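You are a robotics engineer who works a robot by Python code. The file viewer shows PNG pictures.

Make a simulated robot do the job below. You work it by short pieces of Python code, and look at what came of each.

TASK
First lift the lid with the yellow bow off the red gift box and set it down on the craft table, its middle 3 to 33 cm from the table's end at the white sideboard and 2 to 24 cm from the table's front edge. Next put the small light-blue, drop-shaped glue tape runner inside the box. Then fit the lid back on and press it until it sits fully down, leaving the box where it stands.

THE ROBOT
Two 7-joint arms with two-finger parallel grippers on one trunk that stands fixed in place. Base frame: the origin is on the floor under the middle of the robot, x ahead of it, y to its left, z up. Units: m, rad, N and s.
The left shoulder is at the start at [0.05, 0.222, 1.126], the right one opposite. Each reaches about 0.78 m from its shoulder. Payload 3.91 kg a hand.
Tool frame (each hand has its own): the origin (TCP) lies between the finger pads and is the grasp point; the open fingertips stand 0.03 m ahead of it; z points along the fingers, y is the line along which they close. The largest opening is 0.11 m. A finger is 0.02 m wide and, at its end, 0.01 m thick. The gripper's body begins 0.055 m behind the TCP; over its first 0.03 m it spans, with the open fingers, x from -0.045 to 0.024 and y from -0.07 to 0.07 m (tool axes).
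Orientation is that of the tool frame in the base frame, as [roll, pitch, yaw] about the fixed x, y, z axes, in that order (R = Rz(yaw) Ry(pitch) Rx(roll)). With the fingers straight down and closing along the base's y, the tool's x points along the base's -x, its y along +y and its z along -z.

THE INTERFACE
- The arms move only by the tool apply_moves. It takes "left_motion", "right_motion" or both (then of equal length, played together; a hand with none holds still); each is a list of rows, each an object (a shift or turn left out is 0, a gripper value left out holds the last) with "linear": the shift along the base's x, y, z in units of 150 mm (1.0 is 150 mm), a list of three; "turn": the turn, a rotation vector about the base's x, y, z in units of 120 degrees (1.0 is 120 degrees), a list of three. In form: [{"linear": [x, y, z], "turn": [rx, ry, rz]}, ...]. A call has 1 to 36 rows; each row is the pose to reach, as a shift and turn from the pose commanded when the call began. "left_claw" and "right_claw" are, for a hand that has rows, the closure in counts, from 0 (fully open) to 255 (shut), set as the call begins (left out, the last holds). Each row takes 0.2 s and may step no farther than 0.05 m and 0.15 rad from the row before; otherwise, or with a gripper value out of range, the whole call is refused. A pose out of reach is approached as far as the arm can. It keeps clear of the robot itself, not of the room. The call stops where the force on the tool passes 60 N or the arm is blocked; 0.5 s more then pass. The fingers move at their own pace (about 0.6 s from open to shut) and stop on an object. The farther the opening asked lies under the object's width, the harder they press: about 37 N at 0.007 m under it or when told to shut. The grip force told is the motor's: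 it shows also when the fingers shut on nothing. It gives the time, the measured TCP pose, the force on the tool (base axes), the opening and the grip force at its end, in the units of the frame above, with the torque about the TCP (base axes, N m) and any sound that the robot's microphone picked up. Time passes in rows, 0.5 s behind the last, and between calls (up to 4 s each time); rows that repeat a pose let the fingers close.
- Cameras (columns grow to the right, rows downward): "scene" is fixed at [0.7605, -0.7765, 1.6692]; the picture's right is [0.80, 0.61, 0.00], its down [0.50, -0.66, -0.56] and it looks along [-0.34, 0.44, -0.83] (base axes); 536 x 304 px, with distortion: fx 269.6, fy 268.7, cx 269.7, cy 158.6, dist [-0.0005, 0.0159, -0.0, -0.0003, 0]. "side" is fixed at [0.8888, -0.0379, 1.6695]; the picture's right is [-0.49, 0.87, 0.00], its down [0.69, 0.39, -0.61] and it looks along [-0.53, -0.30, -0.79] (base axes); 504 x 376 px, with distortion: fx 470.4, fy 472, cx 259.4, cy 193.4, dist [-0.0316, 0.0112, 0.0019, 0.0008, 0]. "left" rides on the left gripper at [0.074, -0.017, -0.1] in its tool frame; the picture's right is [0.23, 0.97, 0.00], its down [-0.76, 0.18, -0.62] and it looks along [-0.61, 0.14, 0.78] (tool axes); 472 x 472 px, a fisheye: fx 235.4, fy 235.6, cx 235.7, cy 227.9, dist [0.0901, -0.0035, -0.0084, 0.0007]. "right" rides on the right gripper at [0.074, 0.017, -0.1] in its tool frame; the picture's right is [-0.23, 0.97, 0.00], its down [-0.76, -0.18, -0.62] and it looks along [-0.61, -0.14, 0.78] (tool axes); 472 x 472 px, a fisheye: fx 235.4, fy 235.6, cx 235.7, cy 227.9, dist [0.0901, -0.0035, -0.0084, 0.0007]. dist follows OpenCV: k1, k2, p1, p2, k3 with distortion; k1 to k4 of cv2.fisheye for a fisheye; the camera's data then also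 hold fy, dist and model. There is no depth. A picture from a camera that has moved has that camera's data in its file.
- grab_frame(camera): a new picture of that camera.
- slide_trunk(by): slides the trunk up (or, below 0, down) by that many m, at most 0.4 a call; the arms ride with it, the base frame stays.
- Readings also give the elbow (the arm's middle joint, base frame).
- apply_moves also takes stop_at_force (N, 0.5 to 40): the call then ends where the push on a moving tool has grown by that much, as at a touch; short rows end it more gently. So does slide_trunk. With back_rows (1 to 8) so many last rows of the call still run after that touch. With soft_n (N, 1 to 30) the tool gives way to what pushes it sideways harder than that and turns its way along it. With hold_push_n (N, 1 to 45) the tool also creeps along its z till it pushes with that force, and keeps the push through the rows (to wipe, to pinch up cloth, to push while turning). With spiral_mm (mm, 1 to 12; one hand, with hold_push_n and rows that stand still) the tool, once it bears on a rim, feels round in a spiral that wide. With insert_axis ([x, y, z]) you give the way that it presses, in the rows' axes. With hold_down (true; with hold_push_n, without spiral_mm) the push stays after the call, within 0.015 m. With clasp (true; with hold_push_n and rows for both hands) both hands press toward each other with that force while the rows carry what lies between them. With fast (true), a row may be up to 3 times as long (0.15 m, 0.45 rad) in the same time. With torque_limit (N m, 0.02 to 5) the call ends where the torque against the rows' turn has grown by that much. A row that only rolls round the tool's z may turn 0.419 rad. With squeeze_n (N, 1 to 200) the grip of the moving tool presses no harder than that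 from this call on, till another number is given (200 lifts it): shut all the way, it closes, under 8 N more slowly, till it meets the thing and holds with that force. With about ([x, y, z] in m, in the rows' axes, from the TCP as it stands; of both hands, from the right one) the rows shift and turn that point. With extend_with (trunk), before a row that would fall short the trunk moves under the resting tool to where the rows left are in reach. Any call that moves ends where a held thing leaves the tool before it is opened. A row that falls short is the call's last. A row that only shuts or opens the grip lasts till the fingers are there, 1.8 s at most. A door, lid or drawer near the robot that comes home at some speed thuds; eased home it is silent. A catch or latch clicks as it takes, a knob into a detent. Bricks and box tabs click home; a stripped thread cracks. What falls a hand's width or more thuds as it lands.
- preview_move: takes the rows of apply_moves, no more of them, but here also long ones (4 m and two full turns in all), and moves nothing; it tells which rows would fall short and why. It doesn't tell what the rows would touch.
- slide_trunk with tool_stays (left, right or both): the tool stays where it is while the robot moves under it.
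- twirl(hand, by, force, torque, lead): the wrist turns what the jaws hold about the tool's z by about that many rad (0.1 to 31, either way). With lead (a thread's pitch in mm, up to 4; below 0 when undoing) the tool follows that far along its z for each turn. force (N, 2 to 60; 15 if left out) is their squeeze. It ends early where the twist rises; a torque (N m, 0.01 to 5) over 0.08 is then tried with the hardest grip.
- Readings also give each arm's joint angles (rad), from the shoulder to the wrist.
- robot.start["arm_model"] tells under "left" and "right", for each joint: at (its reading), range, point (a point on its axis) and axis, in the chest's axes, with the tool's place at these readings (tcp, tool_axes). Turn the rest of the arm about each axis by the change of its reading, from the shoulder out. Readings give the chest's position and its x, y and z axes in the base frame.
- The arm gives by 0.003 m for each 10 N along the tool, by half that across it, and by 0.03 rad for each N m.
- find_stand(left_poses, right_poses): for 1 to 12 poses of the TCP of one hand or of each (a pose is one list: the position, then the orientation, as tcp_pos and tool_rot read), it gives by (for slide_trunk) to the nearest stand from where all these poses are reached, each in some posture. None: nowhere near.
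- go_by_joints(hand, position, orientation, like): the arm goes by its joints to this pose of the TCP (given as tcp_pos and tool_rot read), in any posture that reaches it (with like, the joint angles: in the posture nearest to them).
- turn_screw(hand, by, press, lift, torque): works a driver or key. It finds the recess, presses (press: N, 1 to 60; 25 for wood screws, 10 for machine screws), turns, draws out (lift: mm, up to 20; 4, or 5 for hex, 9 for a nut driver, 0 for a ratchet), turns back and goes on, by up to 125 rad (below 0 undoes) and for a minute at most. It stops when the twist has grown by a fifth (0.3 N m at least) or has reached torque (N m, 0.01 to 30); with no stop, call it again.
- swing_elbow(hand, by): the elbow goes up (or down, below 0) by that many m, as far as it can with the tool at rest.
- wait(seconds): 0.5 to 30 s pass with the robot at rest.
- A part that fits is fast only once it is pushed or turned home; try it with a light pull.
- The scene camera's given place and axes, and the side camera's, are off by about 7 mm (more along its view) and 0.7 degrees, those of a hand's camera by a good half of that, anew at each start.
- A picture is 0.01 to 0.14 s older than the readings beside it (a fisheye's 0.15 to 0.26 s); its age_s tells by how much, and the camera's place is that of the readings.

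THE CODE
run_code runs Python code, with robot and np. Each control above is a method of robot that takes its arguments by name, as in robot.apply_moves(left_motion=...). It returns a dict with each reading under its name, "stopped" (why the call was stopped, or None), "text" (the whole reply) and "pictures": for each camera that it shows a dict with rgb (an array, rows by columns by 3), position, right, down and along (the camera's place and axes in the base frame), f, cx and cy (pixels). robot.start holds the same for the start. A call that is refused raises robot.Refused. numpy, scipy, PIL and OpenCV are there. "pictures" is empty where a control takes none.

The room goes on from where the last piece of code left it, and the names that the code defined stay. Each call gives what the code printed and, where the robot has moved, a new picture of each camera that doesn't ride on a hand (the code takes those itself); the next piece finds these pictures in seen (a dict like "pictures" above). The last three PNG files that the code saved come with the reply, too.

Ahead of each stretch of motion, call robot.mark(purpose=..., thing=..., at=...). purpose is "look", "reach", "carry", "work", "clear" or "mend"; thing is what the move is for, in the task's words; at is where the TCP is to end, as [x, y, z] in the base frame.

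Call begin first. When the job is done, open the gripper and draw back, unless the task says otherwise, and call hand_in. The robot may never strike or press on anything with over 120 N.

Request:
begin()

```text
The code runs in /workdir/runs/start0.
t: 0.0
left_tcp_pos: [0.342, -0.0103, 1.1402]
left_tool_rot: [-3.141, -0.001, 3.141]
left_wrist_force: [0.3, -0.4, -0.3]
left_wrist_torque: [0.0, 0.0, 0.03]
left_grip_width: 0.1101
left_gripper_force: 0.1
left_joint angles: [2.089, 0.229, -1.463, 1.658, -1.042, 1.733, -1.639]
left_elbow: [0.3061, 0.2702, 1.2712]
right_tcp_pos: [0.2623, -0.3061, 1.1009]
right_tool_rot: [-3.141, 0.0, -3.141]
right_wrist_force: [-0.6, 0.4, -0.1]
right_wrist_torque: [0.02, -0.03, -0.02]
right_grip_width: 0.1102
right_gripper_force: 0.0
right_joint angles: [0.246, 2.061, 0.222, 2.279, -0.897, 1.597, -2.431]
right_elbow: [0.0358, -0.4857, 1.2713]
trunk travel left (down, up): [-0.368, 0.115]
chest position: [0.0001, -0.0002, 1.1264]
chest axes: [[1.0, -0.0002, 0.0], [0.0002, 1.0, 0.0], [0.0, 0.0, 1.0]]
at 0 s; pictures: scene, side
```

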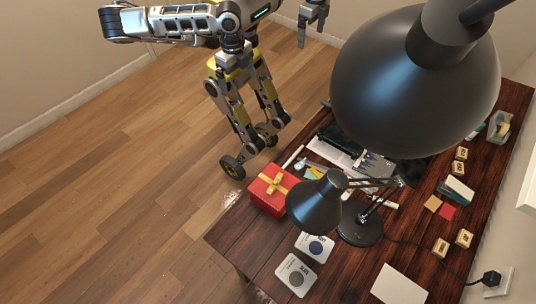

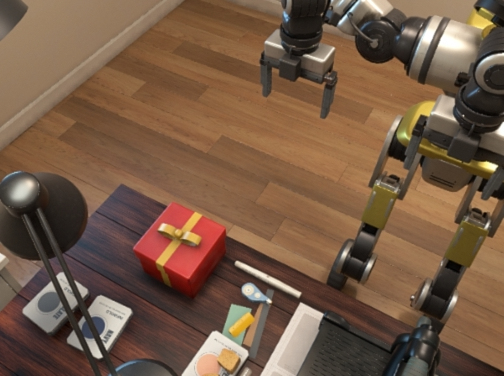

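```python
from PIL import Image
import cv2
print(robot.start.keys())
print(robot.start['arm_model'])
P={}
for c in ['scene','side','left','right']:
    r=robot.grab_frame(camera=c)
    p=r['pictures'][c]; P[c]=p
    print(c,{k:v for k,v in p.items() if k!='rgb'})
def sv(p,name,s=3,box=None):
    im=Image.fromarray(p['rgb'])
    if box: im=im.crop(box)
    im=im.resize((int(im.width*s),int(im.height*s)),Image.BICUBIC); im.save(name)
sv(P['side'],'side.png',3);sv(P['left'],'left.png',2);sv(P['right'],'right.png',2)
```

```text
dict_keys(['stopped', 'text', 't', 'left_tcp_pos', 'left_tool_rot', 'left_wrist_force', 'left_wrist_torque', 'left_grip_width', 'left_gripper_force', 'left_joint angles', 'left_elbow', 'right_tcp_pos', 'right_tool_rot', 'right_wrist_force', 'right_wrist_torque', 'right_grip_width', 'right_gripper_force', 'right_joint angles', 'right_elbow', 'trunk travel left (down, up)', 'chest position', 'chest axes', 'pictures', 'arm_model'])
{'left': {'at': [2.08864, 0.22864, -1.46259, 1.65824, -1.04161, 1.73329, -1.63886], 'range': [[-1.15192, 2.96706], [-0.40143, 2.56563], [-2.56563, 2.56563], [0.03491, 2.51327], [-2.86234, 2.86234], [-2.00713, 2.00713], [-3.00197, 3.00197]], 'point': [[0.05, 0.1578, 0.0], [0.05, 0.2222, 0.0], [0.1256, 0.2425, 0.043], [0.3047, 0.2703, 0.1476], [0.3281, 0.1824, 0.1725], [0.3414, -0.0103, 0.2043], [0.3414, -0.0104, 0.1493]], 'axis': [[0.0, -1.0, 0.0], [-0.4949, 0.0, 0.8689], [-0.8463, -0.2267, -0.482], [0.5133, -0.1052, -0.8517], [-0.0679, 0.9844, -0.1625], [0.9976, 0.0688, 0.0], [-0.0001, 0.0006, 1.0]], 'slides': [False, False, False, False, False, False, False], 'tcp': [0.3414, -0.0105, 0.0143], 'tool_axes': [[-1.0, -0.0008, -0.0001], [-0.0008, 1.0, -0.0006], [0.0001, -0.0006, -1.0]]}, 'right': {'at': [0.24627, 2.06054, 0.22183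, 2.2787, -0.89692, 1.59767, -2.43037], 'range': [[-1.15192, 2.96706], [-0.40143, 2.56563], [-2.56563, 2.56563], [0.03491, 2.51327], [-2.86234, 2.86234], [-2.00713, 2.00713], [-3.00197, 3.00197]], 'point': [[0.05, -0.1578, 0.0], [0.05, -0.2222, 0.0], [0.0398, -0.301, 0.0407], [0.0339, -0.4828, 0.1443], [0.1136, -0.4347, 0.1593], [0.2619, -0.307, 0.1646], [0.2619, -0.3069, 0.1096]], 'axis': [[0.0, -1.0, 0.0], [-0.9698, 0.0, -0.2438], [-0.1147, -0.8825, 0.4562], [-0.4232, 0.4589, 0.7813], [0.7574, 0.6524, 0.027], [-0.6526, 0.7577, 0.0002], [0.0, 0.0003, -1.0]], 'slides': [False, False, False, False, False, False, False], 'tcp': [0.2619, -0.3069, -0.0254], 'tool_axes': [[-1.0, 0.0001, 0.0], [0.0001, 1.0, 0.0003], [0.0, 0.0003, -1.0]]}}
scene {'position': array([ 0.7605, -0.7765,  1.6692]), 'right': array([0.795 , 0.6066, 0.    ]), 'down': array([ 0.504 , -0.6605, -0.5566]), 'along': array([-0.3376,  0.4425, -0.8308]), 'f': 269.6, 'cx': 269.7, 'cy': 158.6, 'fy': 268.7, 'dist': array([-0.0005,  0.0159, -0.    , -0.0003,  0.    ]), 'model': 'radial', 'age_s': 0.099}
side {'position': array([ 0.8888, -0.0379,  1.6695]), 'right': array([-0.4929,  0.8701,  0.    ]), 'down': array([ 0.6888,  0.3902, -0.611 ]), 'along': array([-0.5316, -0.3012, -0.7916]), 'f': 470.4, 'cx': 259.4, 'cy': 193.4, 'fy': 472.0, 'dist': array([-0.0316,  0.0112,  0.0019,  0.0008,  0.    ]), 'model': 'radial', 'age_s': 0.1}
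left {'position': array([ 0.2659, -0.026 ,  1.2408]), 'right': array([-2.286e-01,  9.735e-01, -5.000e-04]), 'down': array([0.762 , 0.1793, 0.6223]), 'along': array([ 0.606 ,  0.1419, -0.7827]), 'f': 235.4, 'cx': 235.7, 'cy': 227.9, 'fy': 235.6, 'dist': array([ 0.0901, -0.0035, -0.0084,  0.0007]), 'model': 'fisheye', 'age_s': 0.196}
right {'position': array([ 0.187 , -0.2888,  1.1997]), 'right': array([2.275e-01, 9.738e-01, 5.000e-04]), 'down': array([ 0.7619, -0.1783,  0.6227]), 'along': array([ 0.6064, -0.1412, -0.7825]), 'f': 235.4, 'cx': 235.7, 'cy': 227.9, 'fy': 235.6, 'dist': array([ 0.0901, -0.0035, -0.0084,  0.0007]), 'model': 'fisheye', 'age_s': 0.206}
at 0 s; pictures: side.png, left.png, right.png
```

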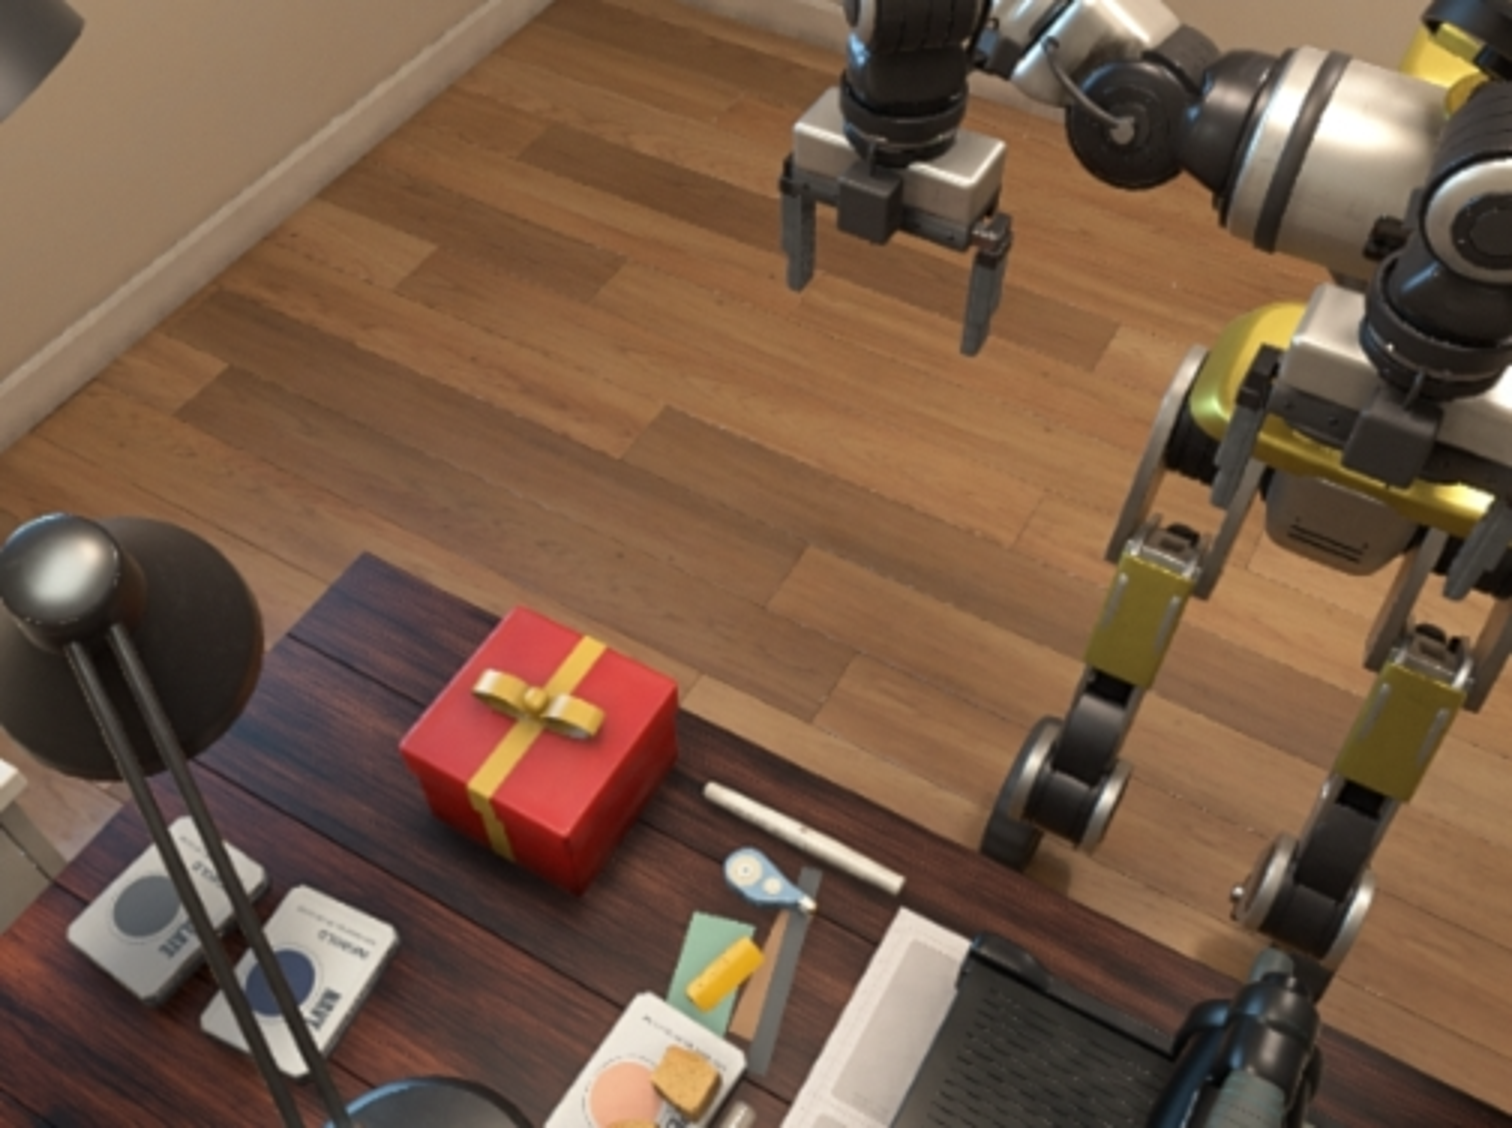

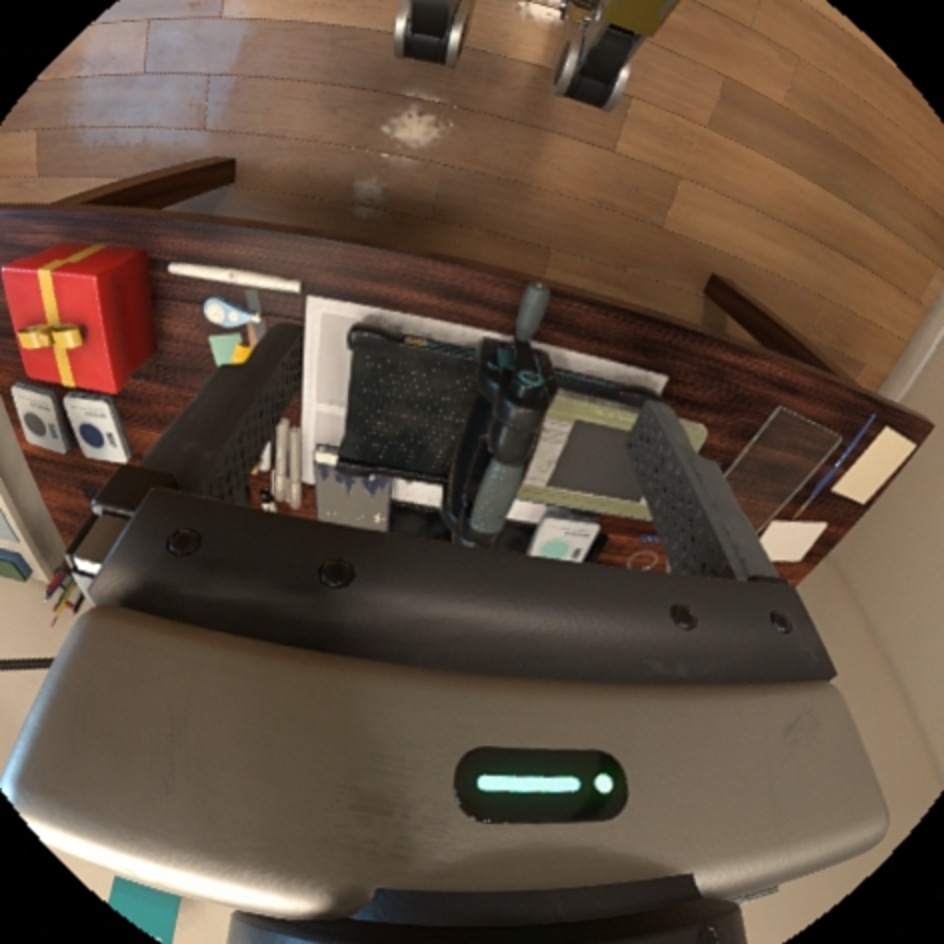

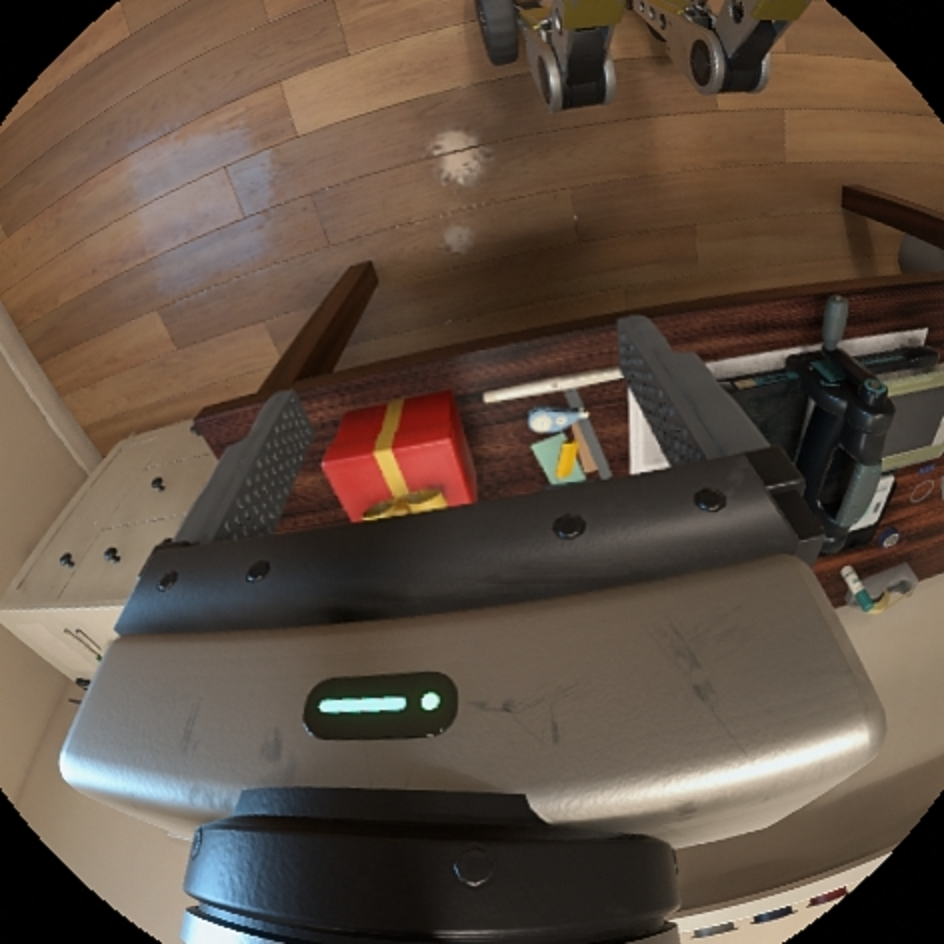

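```python
from PIL import ImageDraw
def crop(p,name,box,s=8,grid=10,pts=None):
    im=Image.fromarray(p['rgb']).crop(box)
    im=im.resize((im.width*s,im.height*s),Image.BICUBIC)
    d=ImageDraw.Draw(im)
    if grid:
      for x in range((box[0]//grid+1)*grid,box[2],grid):
        X=(x-box[0]+.5)*s; d.line([(X,0),(X,8)],fill='cyan'); d.text((X+2,8),str(x),fill='cyan')
      for y in range((box[1]//grid+1)*grid,box[3],grid):
        Y=(y-box[1]+.5)*s; d.line([(0,Y),(8,Y)],fill='cyan'); d.text((10,Y-4),str(y),fill='cyan')
    if pts is not None:
      for (u,v) in pts:
        X=(u-box[0]+.5)*s;Y=(v-box[1]+.5)*s
        d.ellipse([X-2,Y-2,X+2,Y+2],outline='lime')
    im.save(name)
def Kd(p): return np.array([[p['f'],0,p['cx']],[0,p.get('fy',p['f']),p['cy']],[0,0,1.]]),np.array(p['dist'],float)
def Rm(p):
    R=np.array([p['right'],p['down'],p['along']],float)
    u,s,vt=np.linalg.svd(R); return u@vt
def ray(p,uv):
    K,D=Kd(p); a=np.array([[uv]],float)
    n=(cv2.fisheye.undistortPoints(a,K,D) if p['model']=='fisheye' else cv2.undistortPoints(a,K,D))[0,0]
    d=Rm(p).T@np.array([n[0],n[1],1]); return np.array(p['position'],float),d/np.linalg.norm(d)
def proj(p,X):
    K,D=Kd(p); X=np.atleast_2d(np.array(X,float)); Xc=((X-p['position'])@Rm(p).T).reshape(-1,1,3)
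    if p['model']=='fisheye': uv=cv2.fisheye.projectPoints(Xc,np.zeros(3),np.zeros(3),K,D)[0]
    else: uv=cv2.projectPoints(Xc,np.zeros(3),np.zeros(3),K,D)[0]
    return uv.reshape(-1,2)
def tri(obs):
    A=np.zeros((3,3));b=np.zeros(3)
    for p,uv in obs:
        o,d=ray(p,uv);M=np.eye(3)-np.outer(d,d);A+=M;b+=M@o
    X=np.linalg.solve(A,b)
    return X,[np.round(proj(p,X)[0]-uv,1) for p,uv in obs]
def onz(p,uv,z):
    o,d=ray(p,uv);return o+d*(z-o[2])/d[2]
crop(P['side'],'a.png',(110,170,310,360),7)
crop(P['scene'],'b.png',(190,130,350,304),7)
crop(P['left'],'c.png',(0,95,170,245),8)
```

```text
at 0 s; pictures: a.png, b.png, c.png
```

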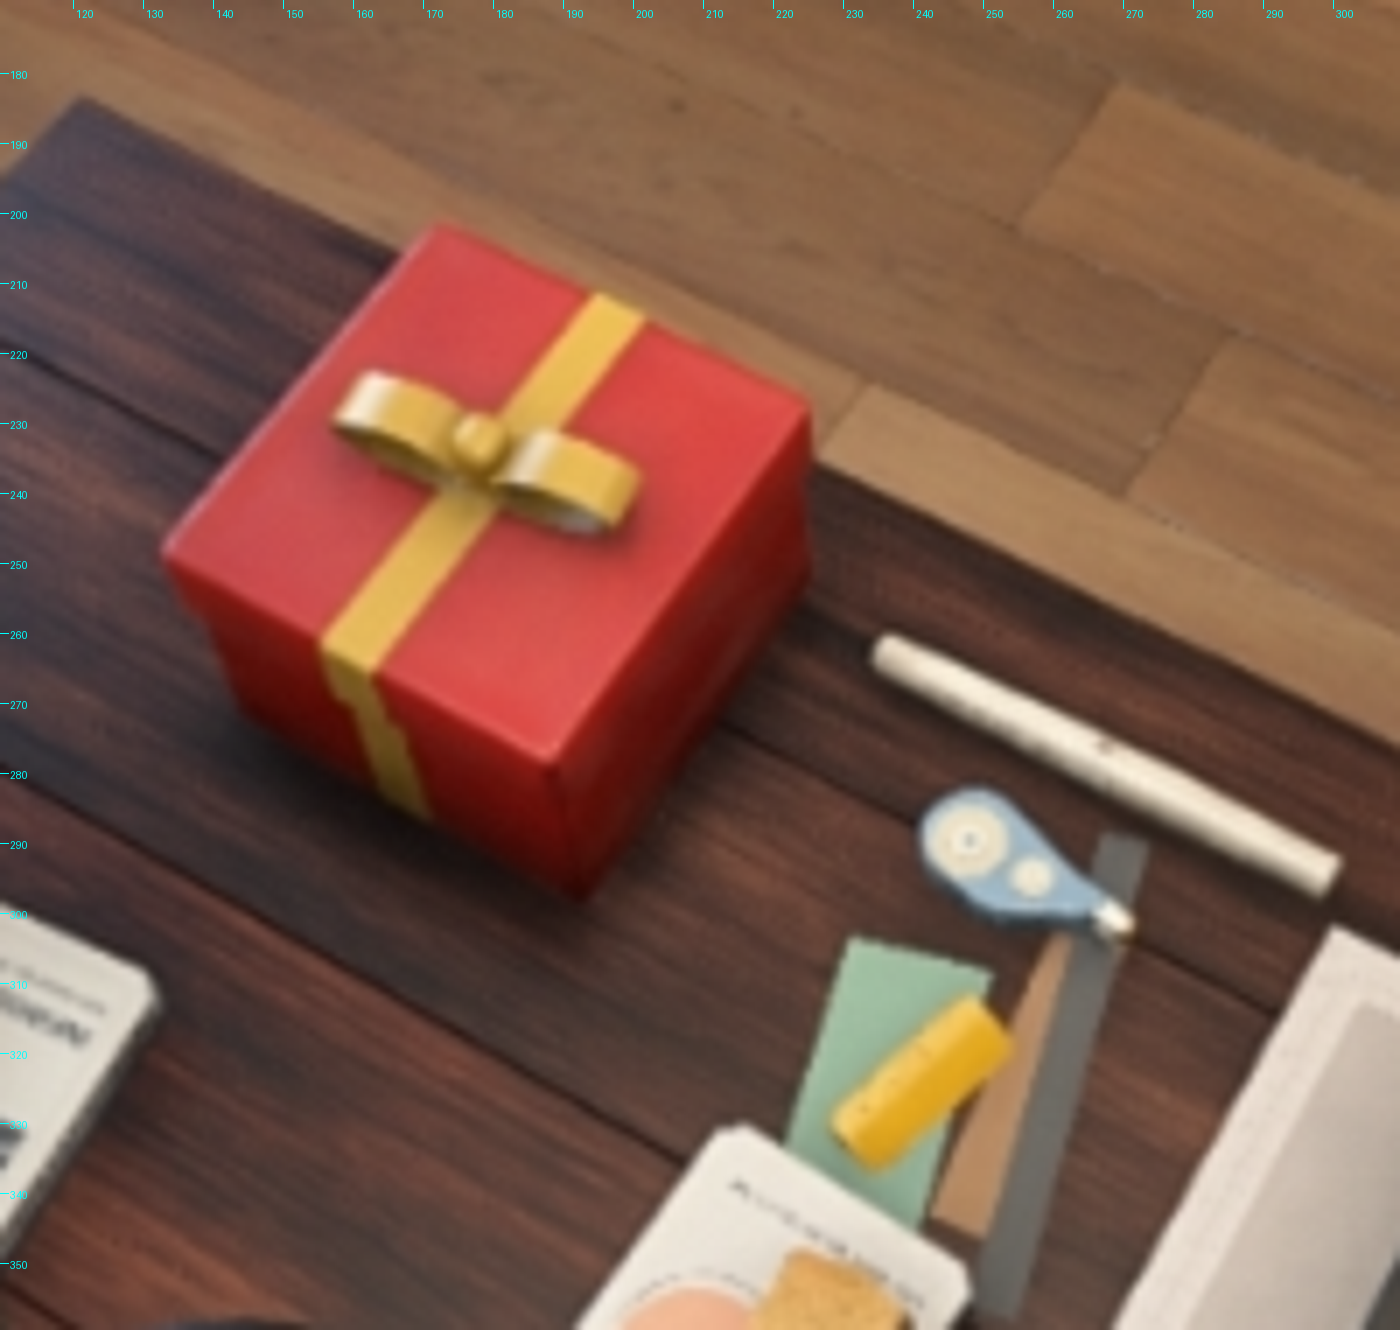

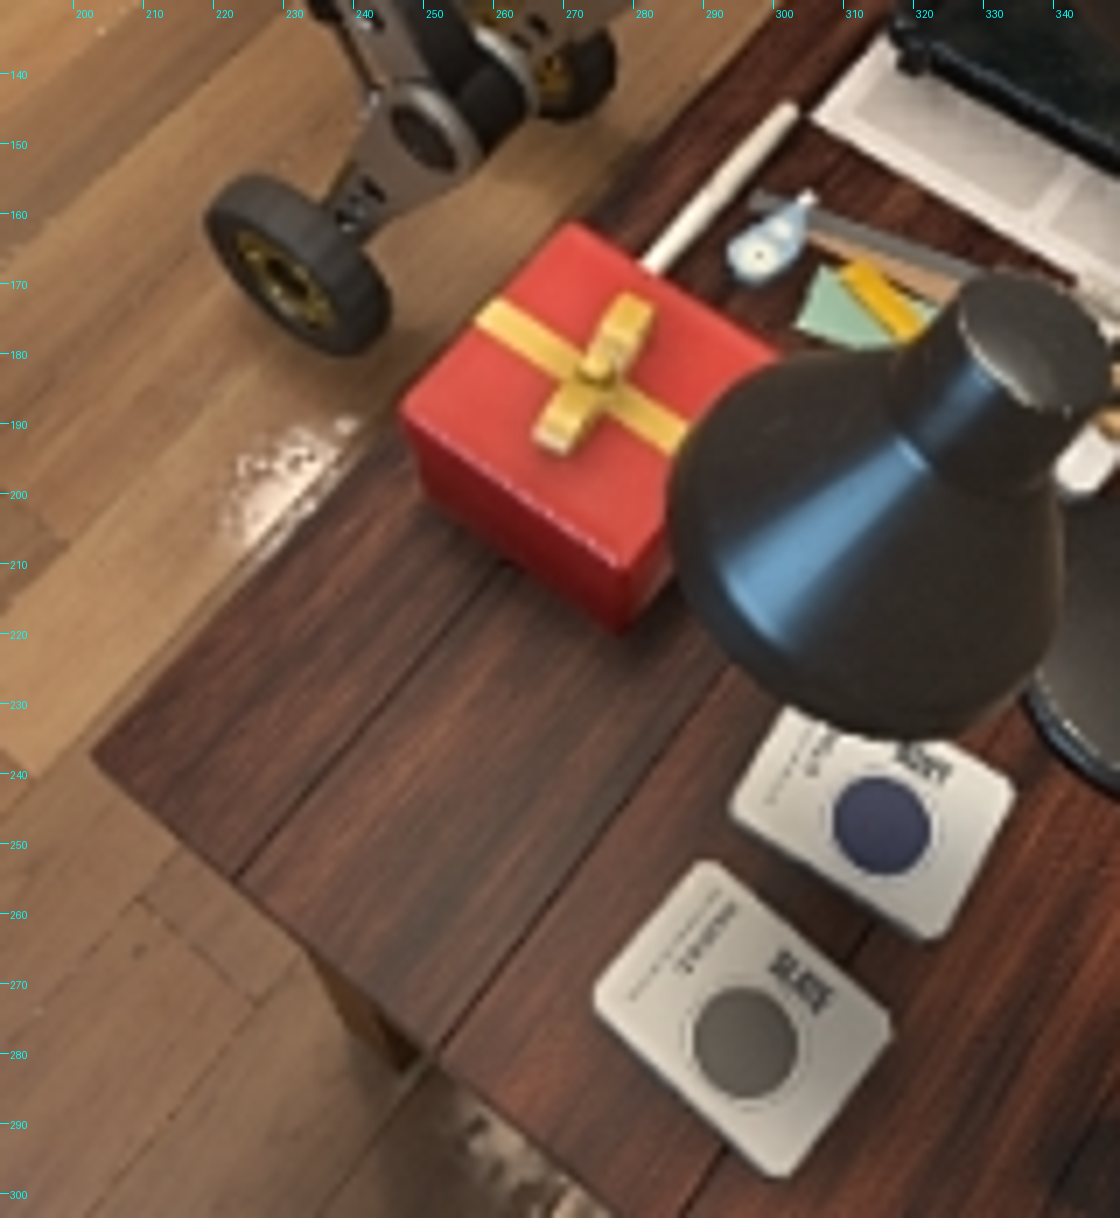

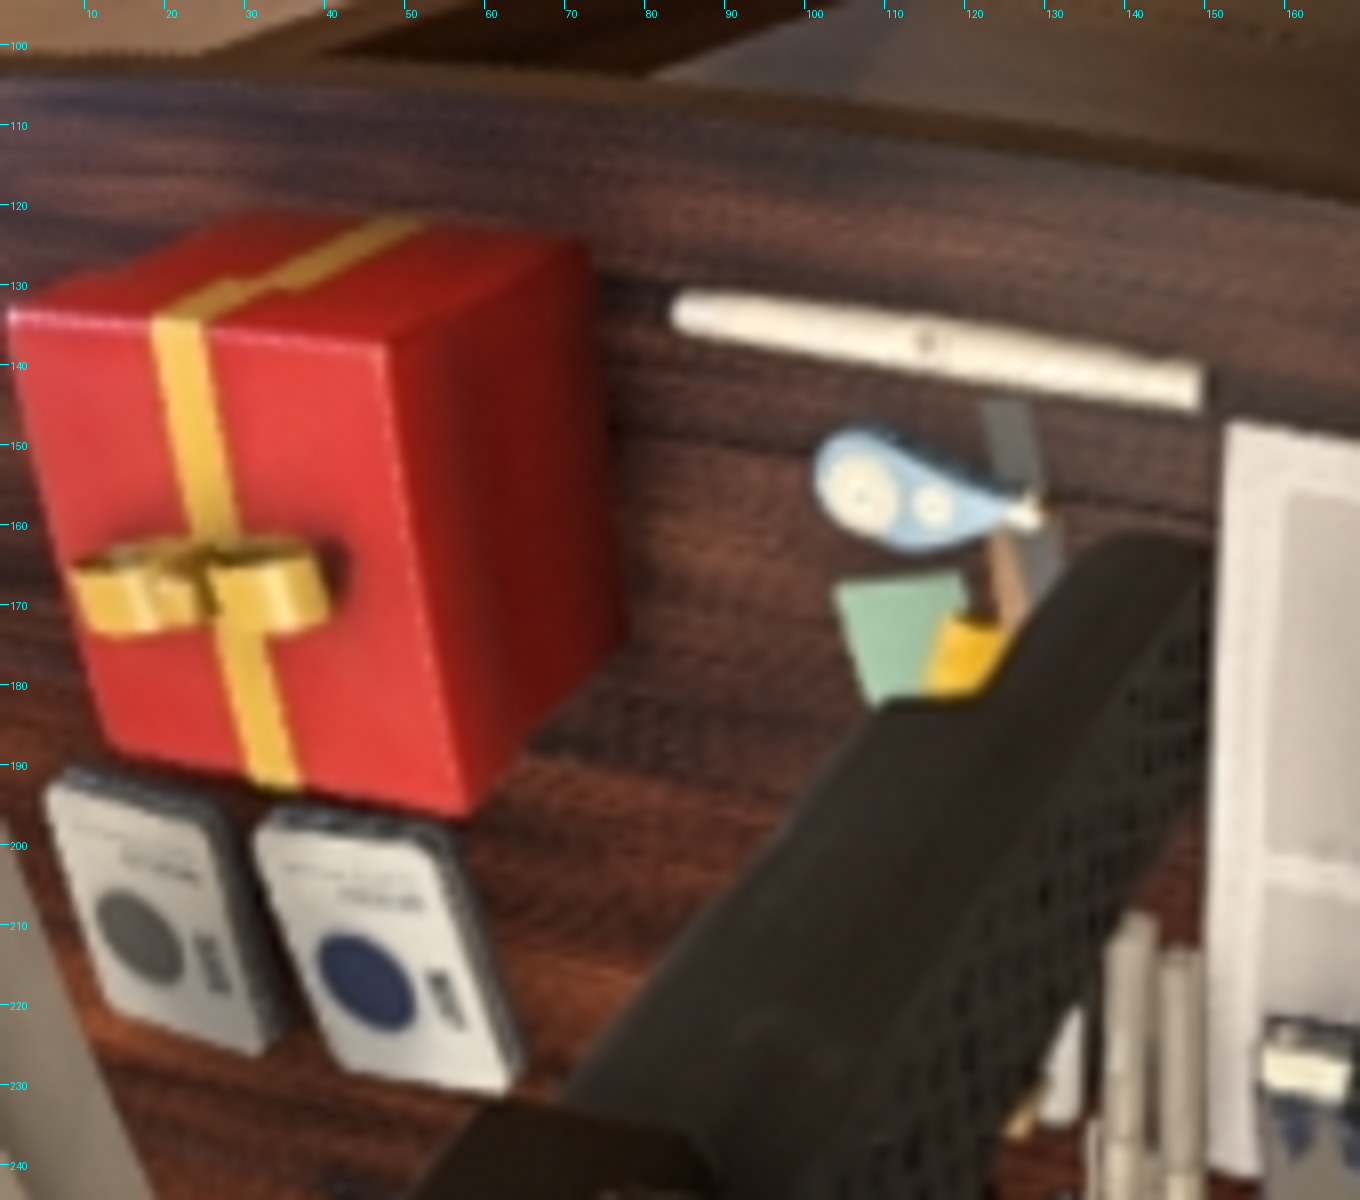

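```python
crop(P['right'],'a.png',(85,160,325,280),6)
crop(P['scene'],'b.png',(0,0,536,304),3,grid=50)
crop(P['side'],'c.png',(0,150,200,376),6)
```

```text
at 0 s; pictures: a.png, b.png, c.png
```

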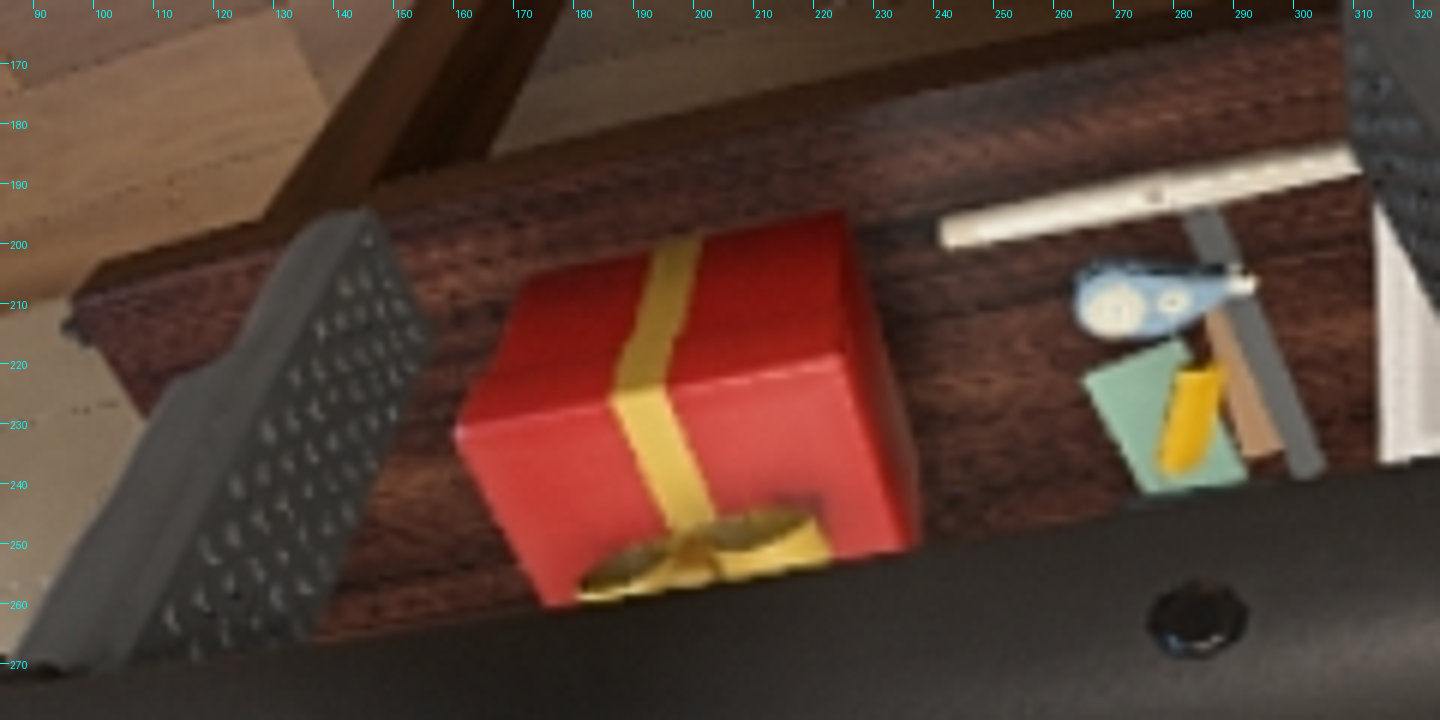

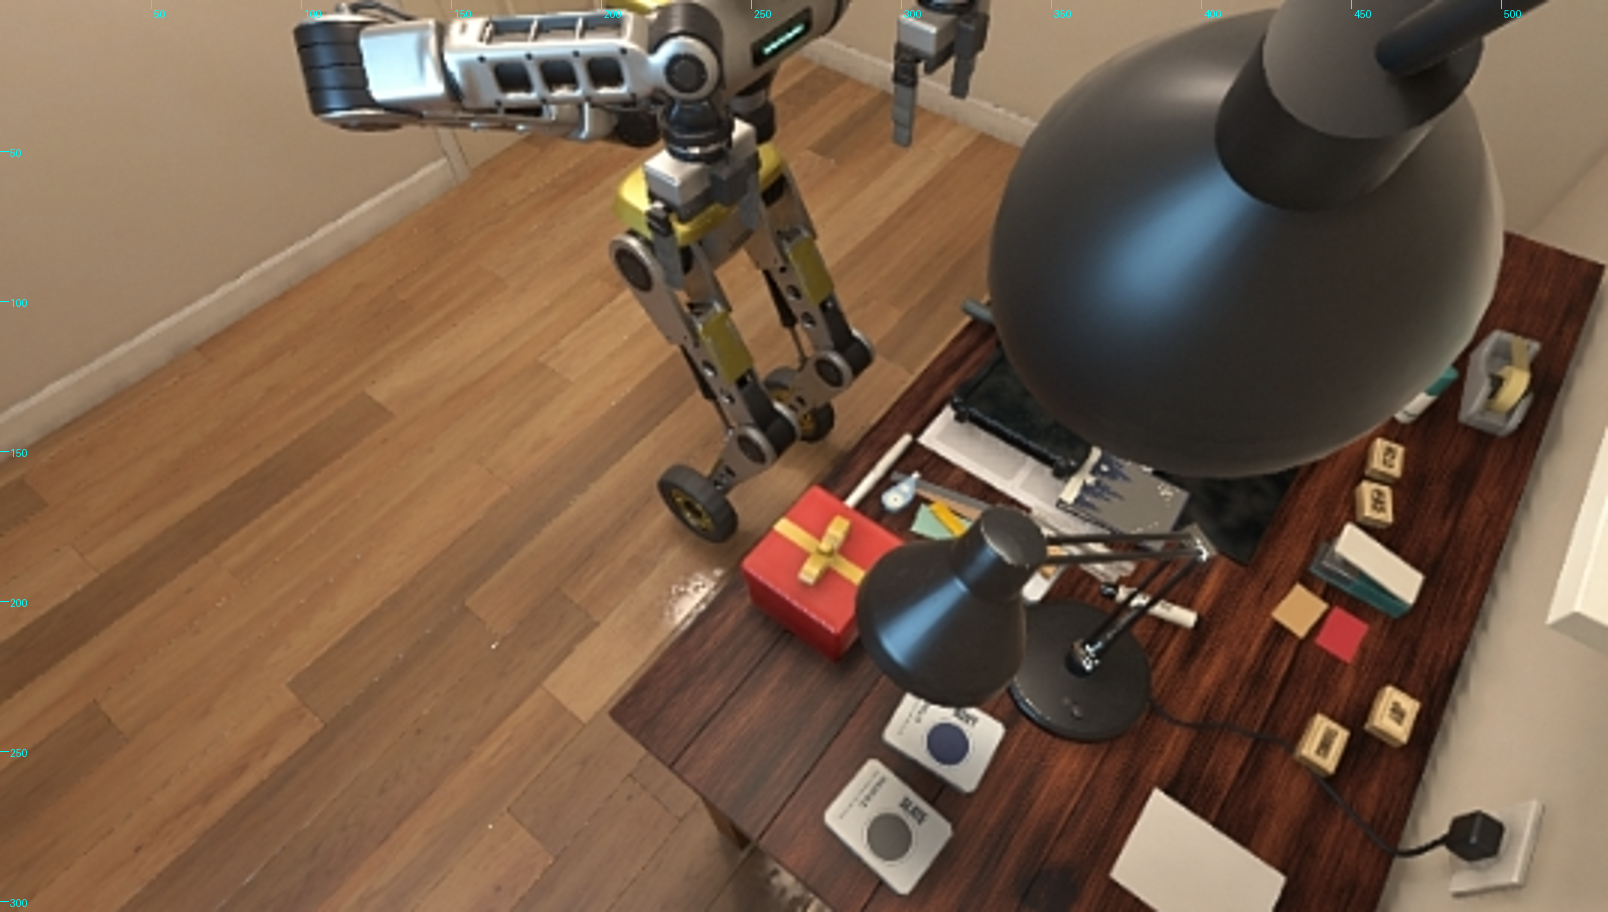

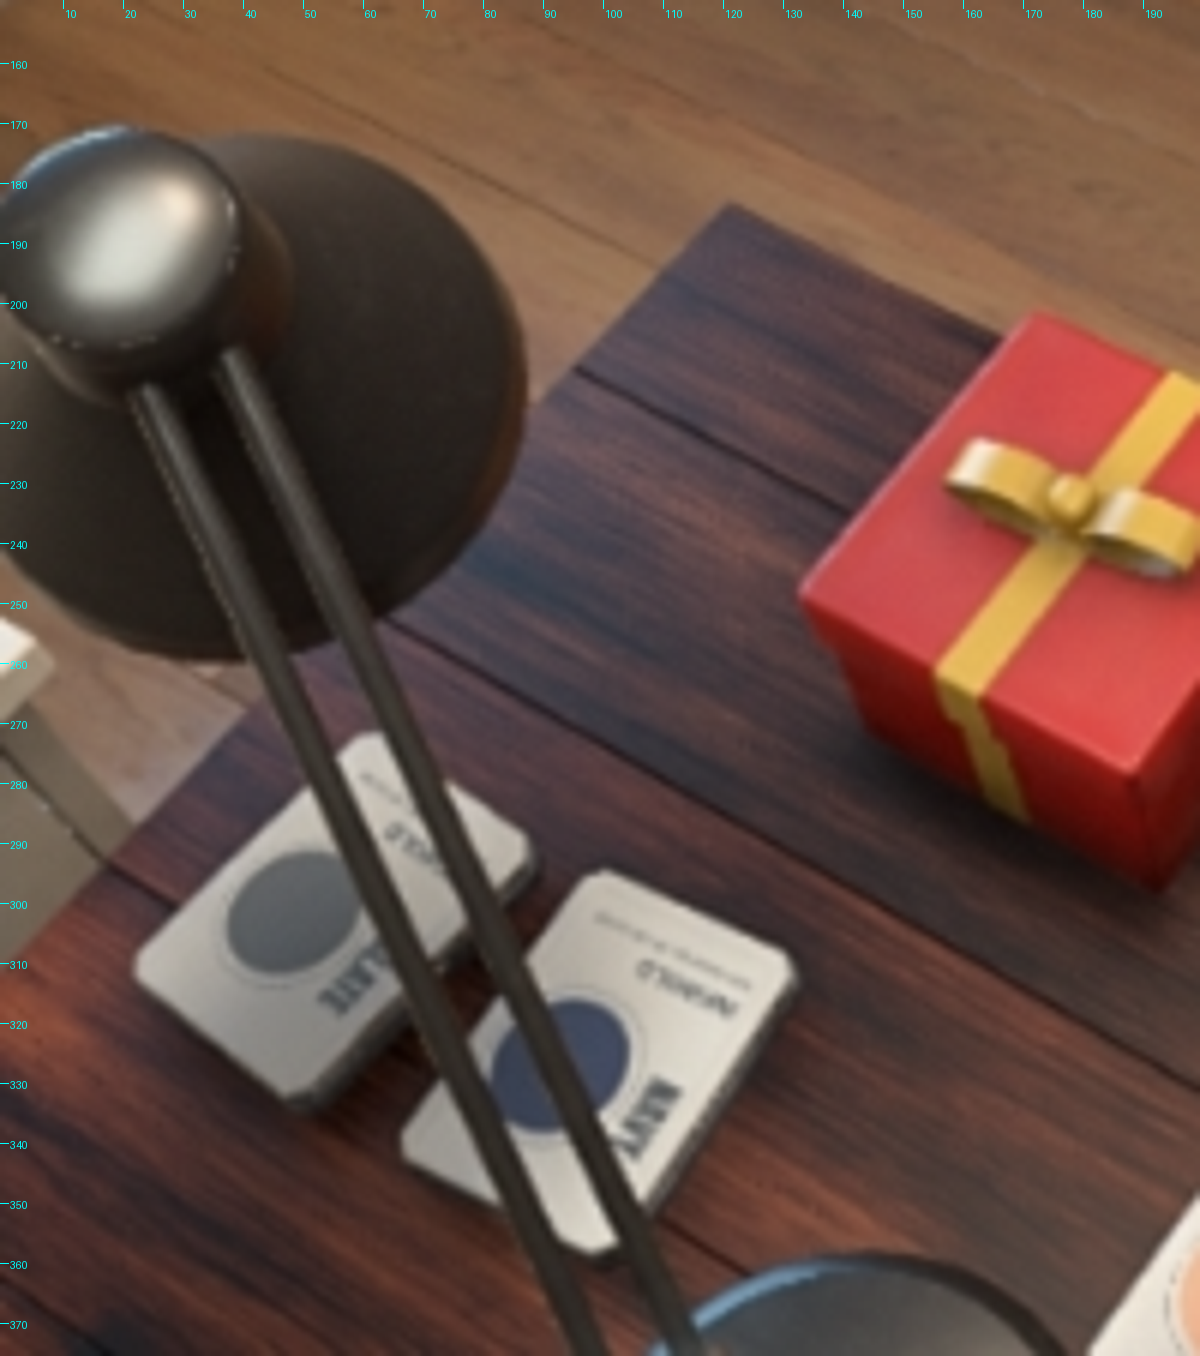

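```python
from scipy.optimize import least_squares
from scipy.spatial.transform import Rotation as Ro
np.set_printoptions(precision=4,suppress=True,linewidth=150)
def cv(b,s,d): return {k:(b[0]+v[0]/s-.5,b[1]+v[1]/s-.5) for k,v in d.items()}
O={}
O['side']=cv((110,170),7,dict(NR=(440,222),NL=(810,402),FL=(553,762),FR=(160,550),knot=(480,441),tc=(82,96),big=(969,840),small=(1032,877),pen=(1105,745),gA=(851,936),gB=(993,972),bFL=(580,903),wc=(1335,926),tip=(1120,922)))
O['side'].update(cv((0,150),6,dict(navy=(560,1066),slate=(293,912))))
O['scene']=cv((190,130),7,dict(NR=(400,406),NL=(571,220),FR=(619,567),knot=(597,367),tc=(91,755),big=(759,256),navy=(882,825),slate=(745,1042),gA=(795,326),gB=(823,265),wc=(808,117),tip=(808,197)))
O['left']=cv((0,95),8,dict(NR=(8,315),NL=(385,347),FL=(467,814),FR=(108,745),big=(861,496),small=(932,507),pen=(927,342),gA=(833,585),gB=(960,572),navy=(367,982),slate=(139,938),wc=(1228,421),bNL=(588,243),bFL=(630,640),bNR=(245,212),tip=(1030,514)))
O['right']=cv((85,160),6,dict(NR=(458,433),NL=(842,358),big=(1114,312),small=(1172,302),pen=(1155,194),gA=(1083,380),gB=(1180,339),bNL=(845,210),bNR=(525,277),tc=(72,302),tip=(1243,285)))
names=sorted({k for c in O for k in O[c]})
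X0={}
for n in names:
    X,e=tri([(P[c],O[c][n]) for c in O if n in O[c]]);X0[n]=X;print(n,X,e)
def corr(p,d):
    # d: shift(3) and rot(3) in the camera's own axes
    q=dict(p);R=Rm(p);q['position']=np.array(p['position'])+R.T@d[:3]
    R2=Ro.from_rotvec(d[3:]).as_matrix()@R;q['right'],q['down'],q['along']=R2;return q
cams=['scene','side','left','right']
SIG={'scene':[.004,.004,.007]+[.007]*3,'side':[.004,.004,.007]+[.007]*3,'left':[.0023,.0023,.004]+[.004]*3,'right':[.0023,.0023,.004]+[.004]*3}
def res(v):
    r=[]
    for i,c in enumerate(cams):
        d=v[6*i:6*i+6];q=corr(P[c],d);r+=list(d/np.array(SIG[c]))
        for n,uv in O[c].items():
            j=names.index(n);r+=list((proj(q,v[24+3*j:27+3*j])[0]-uv)/.5)
    return np.array(r)
s=least_squares(res,np.r_[np.zeros(24),np.concatenate([X0[n] for n in names])],x_scale=.01)
print(s.cost);D={c:s.x[6*i:6*i+6] for i,c in enumerate(cams)};print(D)
X1={n:s.x[24+3*j:27+3*j] for j,n in enumerate(names)}
for n in names: print(n,X1[n])
for a,b in [('NR','NL'),('NL','FL'),('FL','FR'),('FR','NR'),('bNR','bNL'),('bNL','bFL')]: print(a,b,np.linalg.norm(X1[a]-X1[b]),X1[b]-X1[a])
```

```text
FL [ 0.5817 -0.3713  0.837 ] [array([0.3, 0.5]), array([-0.5, -0.1])]
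FR [ 0.5775 -0.4958  0.8534] [array([ 6. , -2.3]), array([-0.5,  3. ]), array([-0.1,  3.2])]
NL [ 0.4405 -0.3613  0.85  ] [array([ 5.3, -2. ]), array([-2.1,  3.3]), array([-1.1,  2. ]), array([3.8, 2.5])]
NR [ 0.4403 -0.4955  0.8503] [array([ 5.8, -1.8]), array([-1.8,  3.2]), array([-0.6,  1.8]), array([2.4, 2.5])]
bFL [ 0.5793 -0.3771  0.7337] [array([0.6, 0.8]), array([-0.8, -0.2])]
bNL [ 0.446  -0.3732  0.7362] [array([-0.1,  0.2]), array([ 0. , -0.2])]
bNR [ 0.444  -0.5037  0.7387] [array([-0. ,  0.1]), array([ 0. , -0.1])]
big [ 0.505  -0.2725  0.7634] [array([ 4.4, -2. ]), array([-2.2,  3.3]), array([-0.8,  1.4]), array([4.2, 2.2])]
gA [ 0.5436 -0.2904  0.7501] [array([ 4.8, -2.1]), array([-2. ,  3.3]), array([-0.7,  1.8]), array([3.4, 1.8])]
gB [ 0.533  -0.2481  0.7496] [array([ 4.5, -1.9]), array([-2.3,  3.3]), array([-0.7,  1.9]), array([3.9, 1.9])]
knot [ 0.5205 -0.4268  0.8892] [array([ 2.2, -2.9]), array([1.4, 1.7])]
navy [ 0.7308 -0.4962  0.7706] [array([ 5.9, -2. ]), array([-1. ,  2.8]), array([0.3, 3. ])]
pen [ 0.4589 -0.2588  0.7472] [array([1.1, 0.9]), array([-1.1, -0. ]), array([-0.3, -0. ])]
slate [ 0.7339 -0.613   0.7706] [array([ 6.4, -2.2]), array([-0.8,  3.2]), array([0.4, 2.8])]
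small [ 0.5088 -0.2577  0.7472] [array([0.6, 0.7]), array([-0.8, -0.3]), array([0. , 0.1])]
tc [ 0.4066 -0.6955  0.7534] [array([ 5.2, -1.3]), array([-1.2,  2.8]), array([1.2, 2.9])]
tip [ 0.5046 -0.2213  0.7608] [array([ 4.2, -2.2]), array([-2.2,  3.4]), array([-0.9,  1.8]), array([4.5, 1.9])]
wc [ 0.4724 -0.1637  0.7585] [array([ 5.1, -2.1]), array([-1. ,  2.1]), array([-0.5,  3.8])]
11.619785207026498
{'scene': array([-0.0017,  0.0061, -0.0006,  0.0144,  0.0074, -0.0018]), 'side': array([ 0.0016, -0.0007,  0.0039,  0.0014, -0.0059, -0.006 ]), 'left': array([-0.0008, -0.0003,  0.0012,  0.0003, -0.0005,  0.0016]), 'right': array([ 0.0022,  0.0006, -0.0055,  0.0003, -0.0027,  0.    ])}
FL [ 0.5787 -0.3654  0.8417]
FR [ 0.5775 -0.5041  0.8421]
NL [ 0.4414 -0.3658  0.8405]
NR [ 0.4411 -0.5018  0.8417]
bFL [ 0.5764 -0.3712  0.7398]
bNL [ 0.4445 -0.3692  0.7414]
bNR [ 0.4439 -0.5006  0.7413]
big [ 0.5064 -0.2759  0.7529]
gA [ 0.5454 -0.294   0.7401]
gB [ 0.5344 -0.2513  0.7392]
knot [ 0.5106 -0.4346  0.8607]
navy [ 0.7319 -0.5052  0.7586]
pen [ 0.4575 -0.2544  0.7519]
slate [ 0.735  -0.6231  0.7595]
small [ 0.5071 -0.2533  0.7521]
tc [ 0.4043 -0.7055  0.7404]
tip [ 0.5061 -0.224   0.7498]
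wc [ 0.4716 -0.1685  0.7401]
NR NL 0.13596718689818293 [ 0.0003  0.136  -0.0012]
NL FL 0.13728190471070706 [0.1373 0.0004 0.0012]
FL FR 0.13869809817514892 [-0.0012 -0.1387  0.0005]
FR NR 0.13637803234207446 [-0.1364  0.0024 -0.0004]
bNR bNL 0.13147895960622472 [0.0006 0.1315 0.0001]
bNL bFL 0.13194123952248824 [ 0.1319 -0.0021 -0.0015]
at 0 s; pictures: none, as the robot has not moved
```

```python
Q={c:corr(P[c],D[c]) for c in cams}
print('cap',tri([(Q['scene'],(337.4,178.1)),(Q['side'],(18.7,188.7))]))
Xs,e=tri([(Q['scene'],(313,207.4)),(Q['side'],(39.5,215.3))]);print('shade',Xs,e,28/269.6*np.linalg.norm(Xs-Q['scene']['position']))
# big lamp
o,d=ray(Q['scene'],(414,80));print(o,d)
for t in [.2,.25,.3,.35,.4]: print(t,o+t*d,proj(Q['side'],o+t*d))
imgs={}
for c in cams:
    imgs[c]=np.mean([robot.grab_frame(camera=c)['pictures'][c]['rgb'].astype(float) for i in range(4)],0).astype(np.uint8)
    Q[c]['rgb']=imgs[c]
crop(Q['side'],'a.png',(145,210,210,260),18,5)
crop(Q['left'],'b.png',(0,145,60,190),18,5)
crop(Q['right'],'c.png',(170,230,235,270),18,5)
```

```text
cap (array([ 0.7089, -0.4934,  1.1897]), [array([0.2, 0.2]), array([ 0.4, -0.4])])
shade [ 0.6904 -0.5296  1.0812] [array([0.2, 0.2]), array([ 0.3, -0.3])] 0.06659622668891949
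[ 0.7625 -0.7818  1.6663] [-0.0515  0.8103 -0.5837]
0.2 [ 0.7522 -0.6198  1.5495] [[-349.6351 -142.2933]]
0.25 [ 0.7496 -0.5792  1.5203] [[-275.8044  -86.7173]]
0.3 [ 0.747  -0.5387  1.4911] [[-210.6178  -36.9159]]
0.35 [ 0.7444 -0.4982  1.462 ] [[-151.1725    8.9519]]
0.4 [ 0.7419 -0.4577  1.4328] [[-95.8326  51.8954]]
at 0 s; pictures: a.png, b.png, c.png
```

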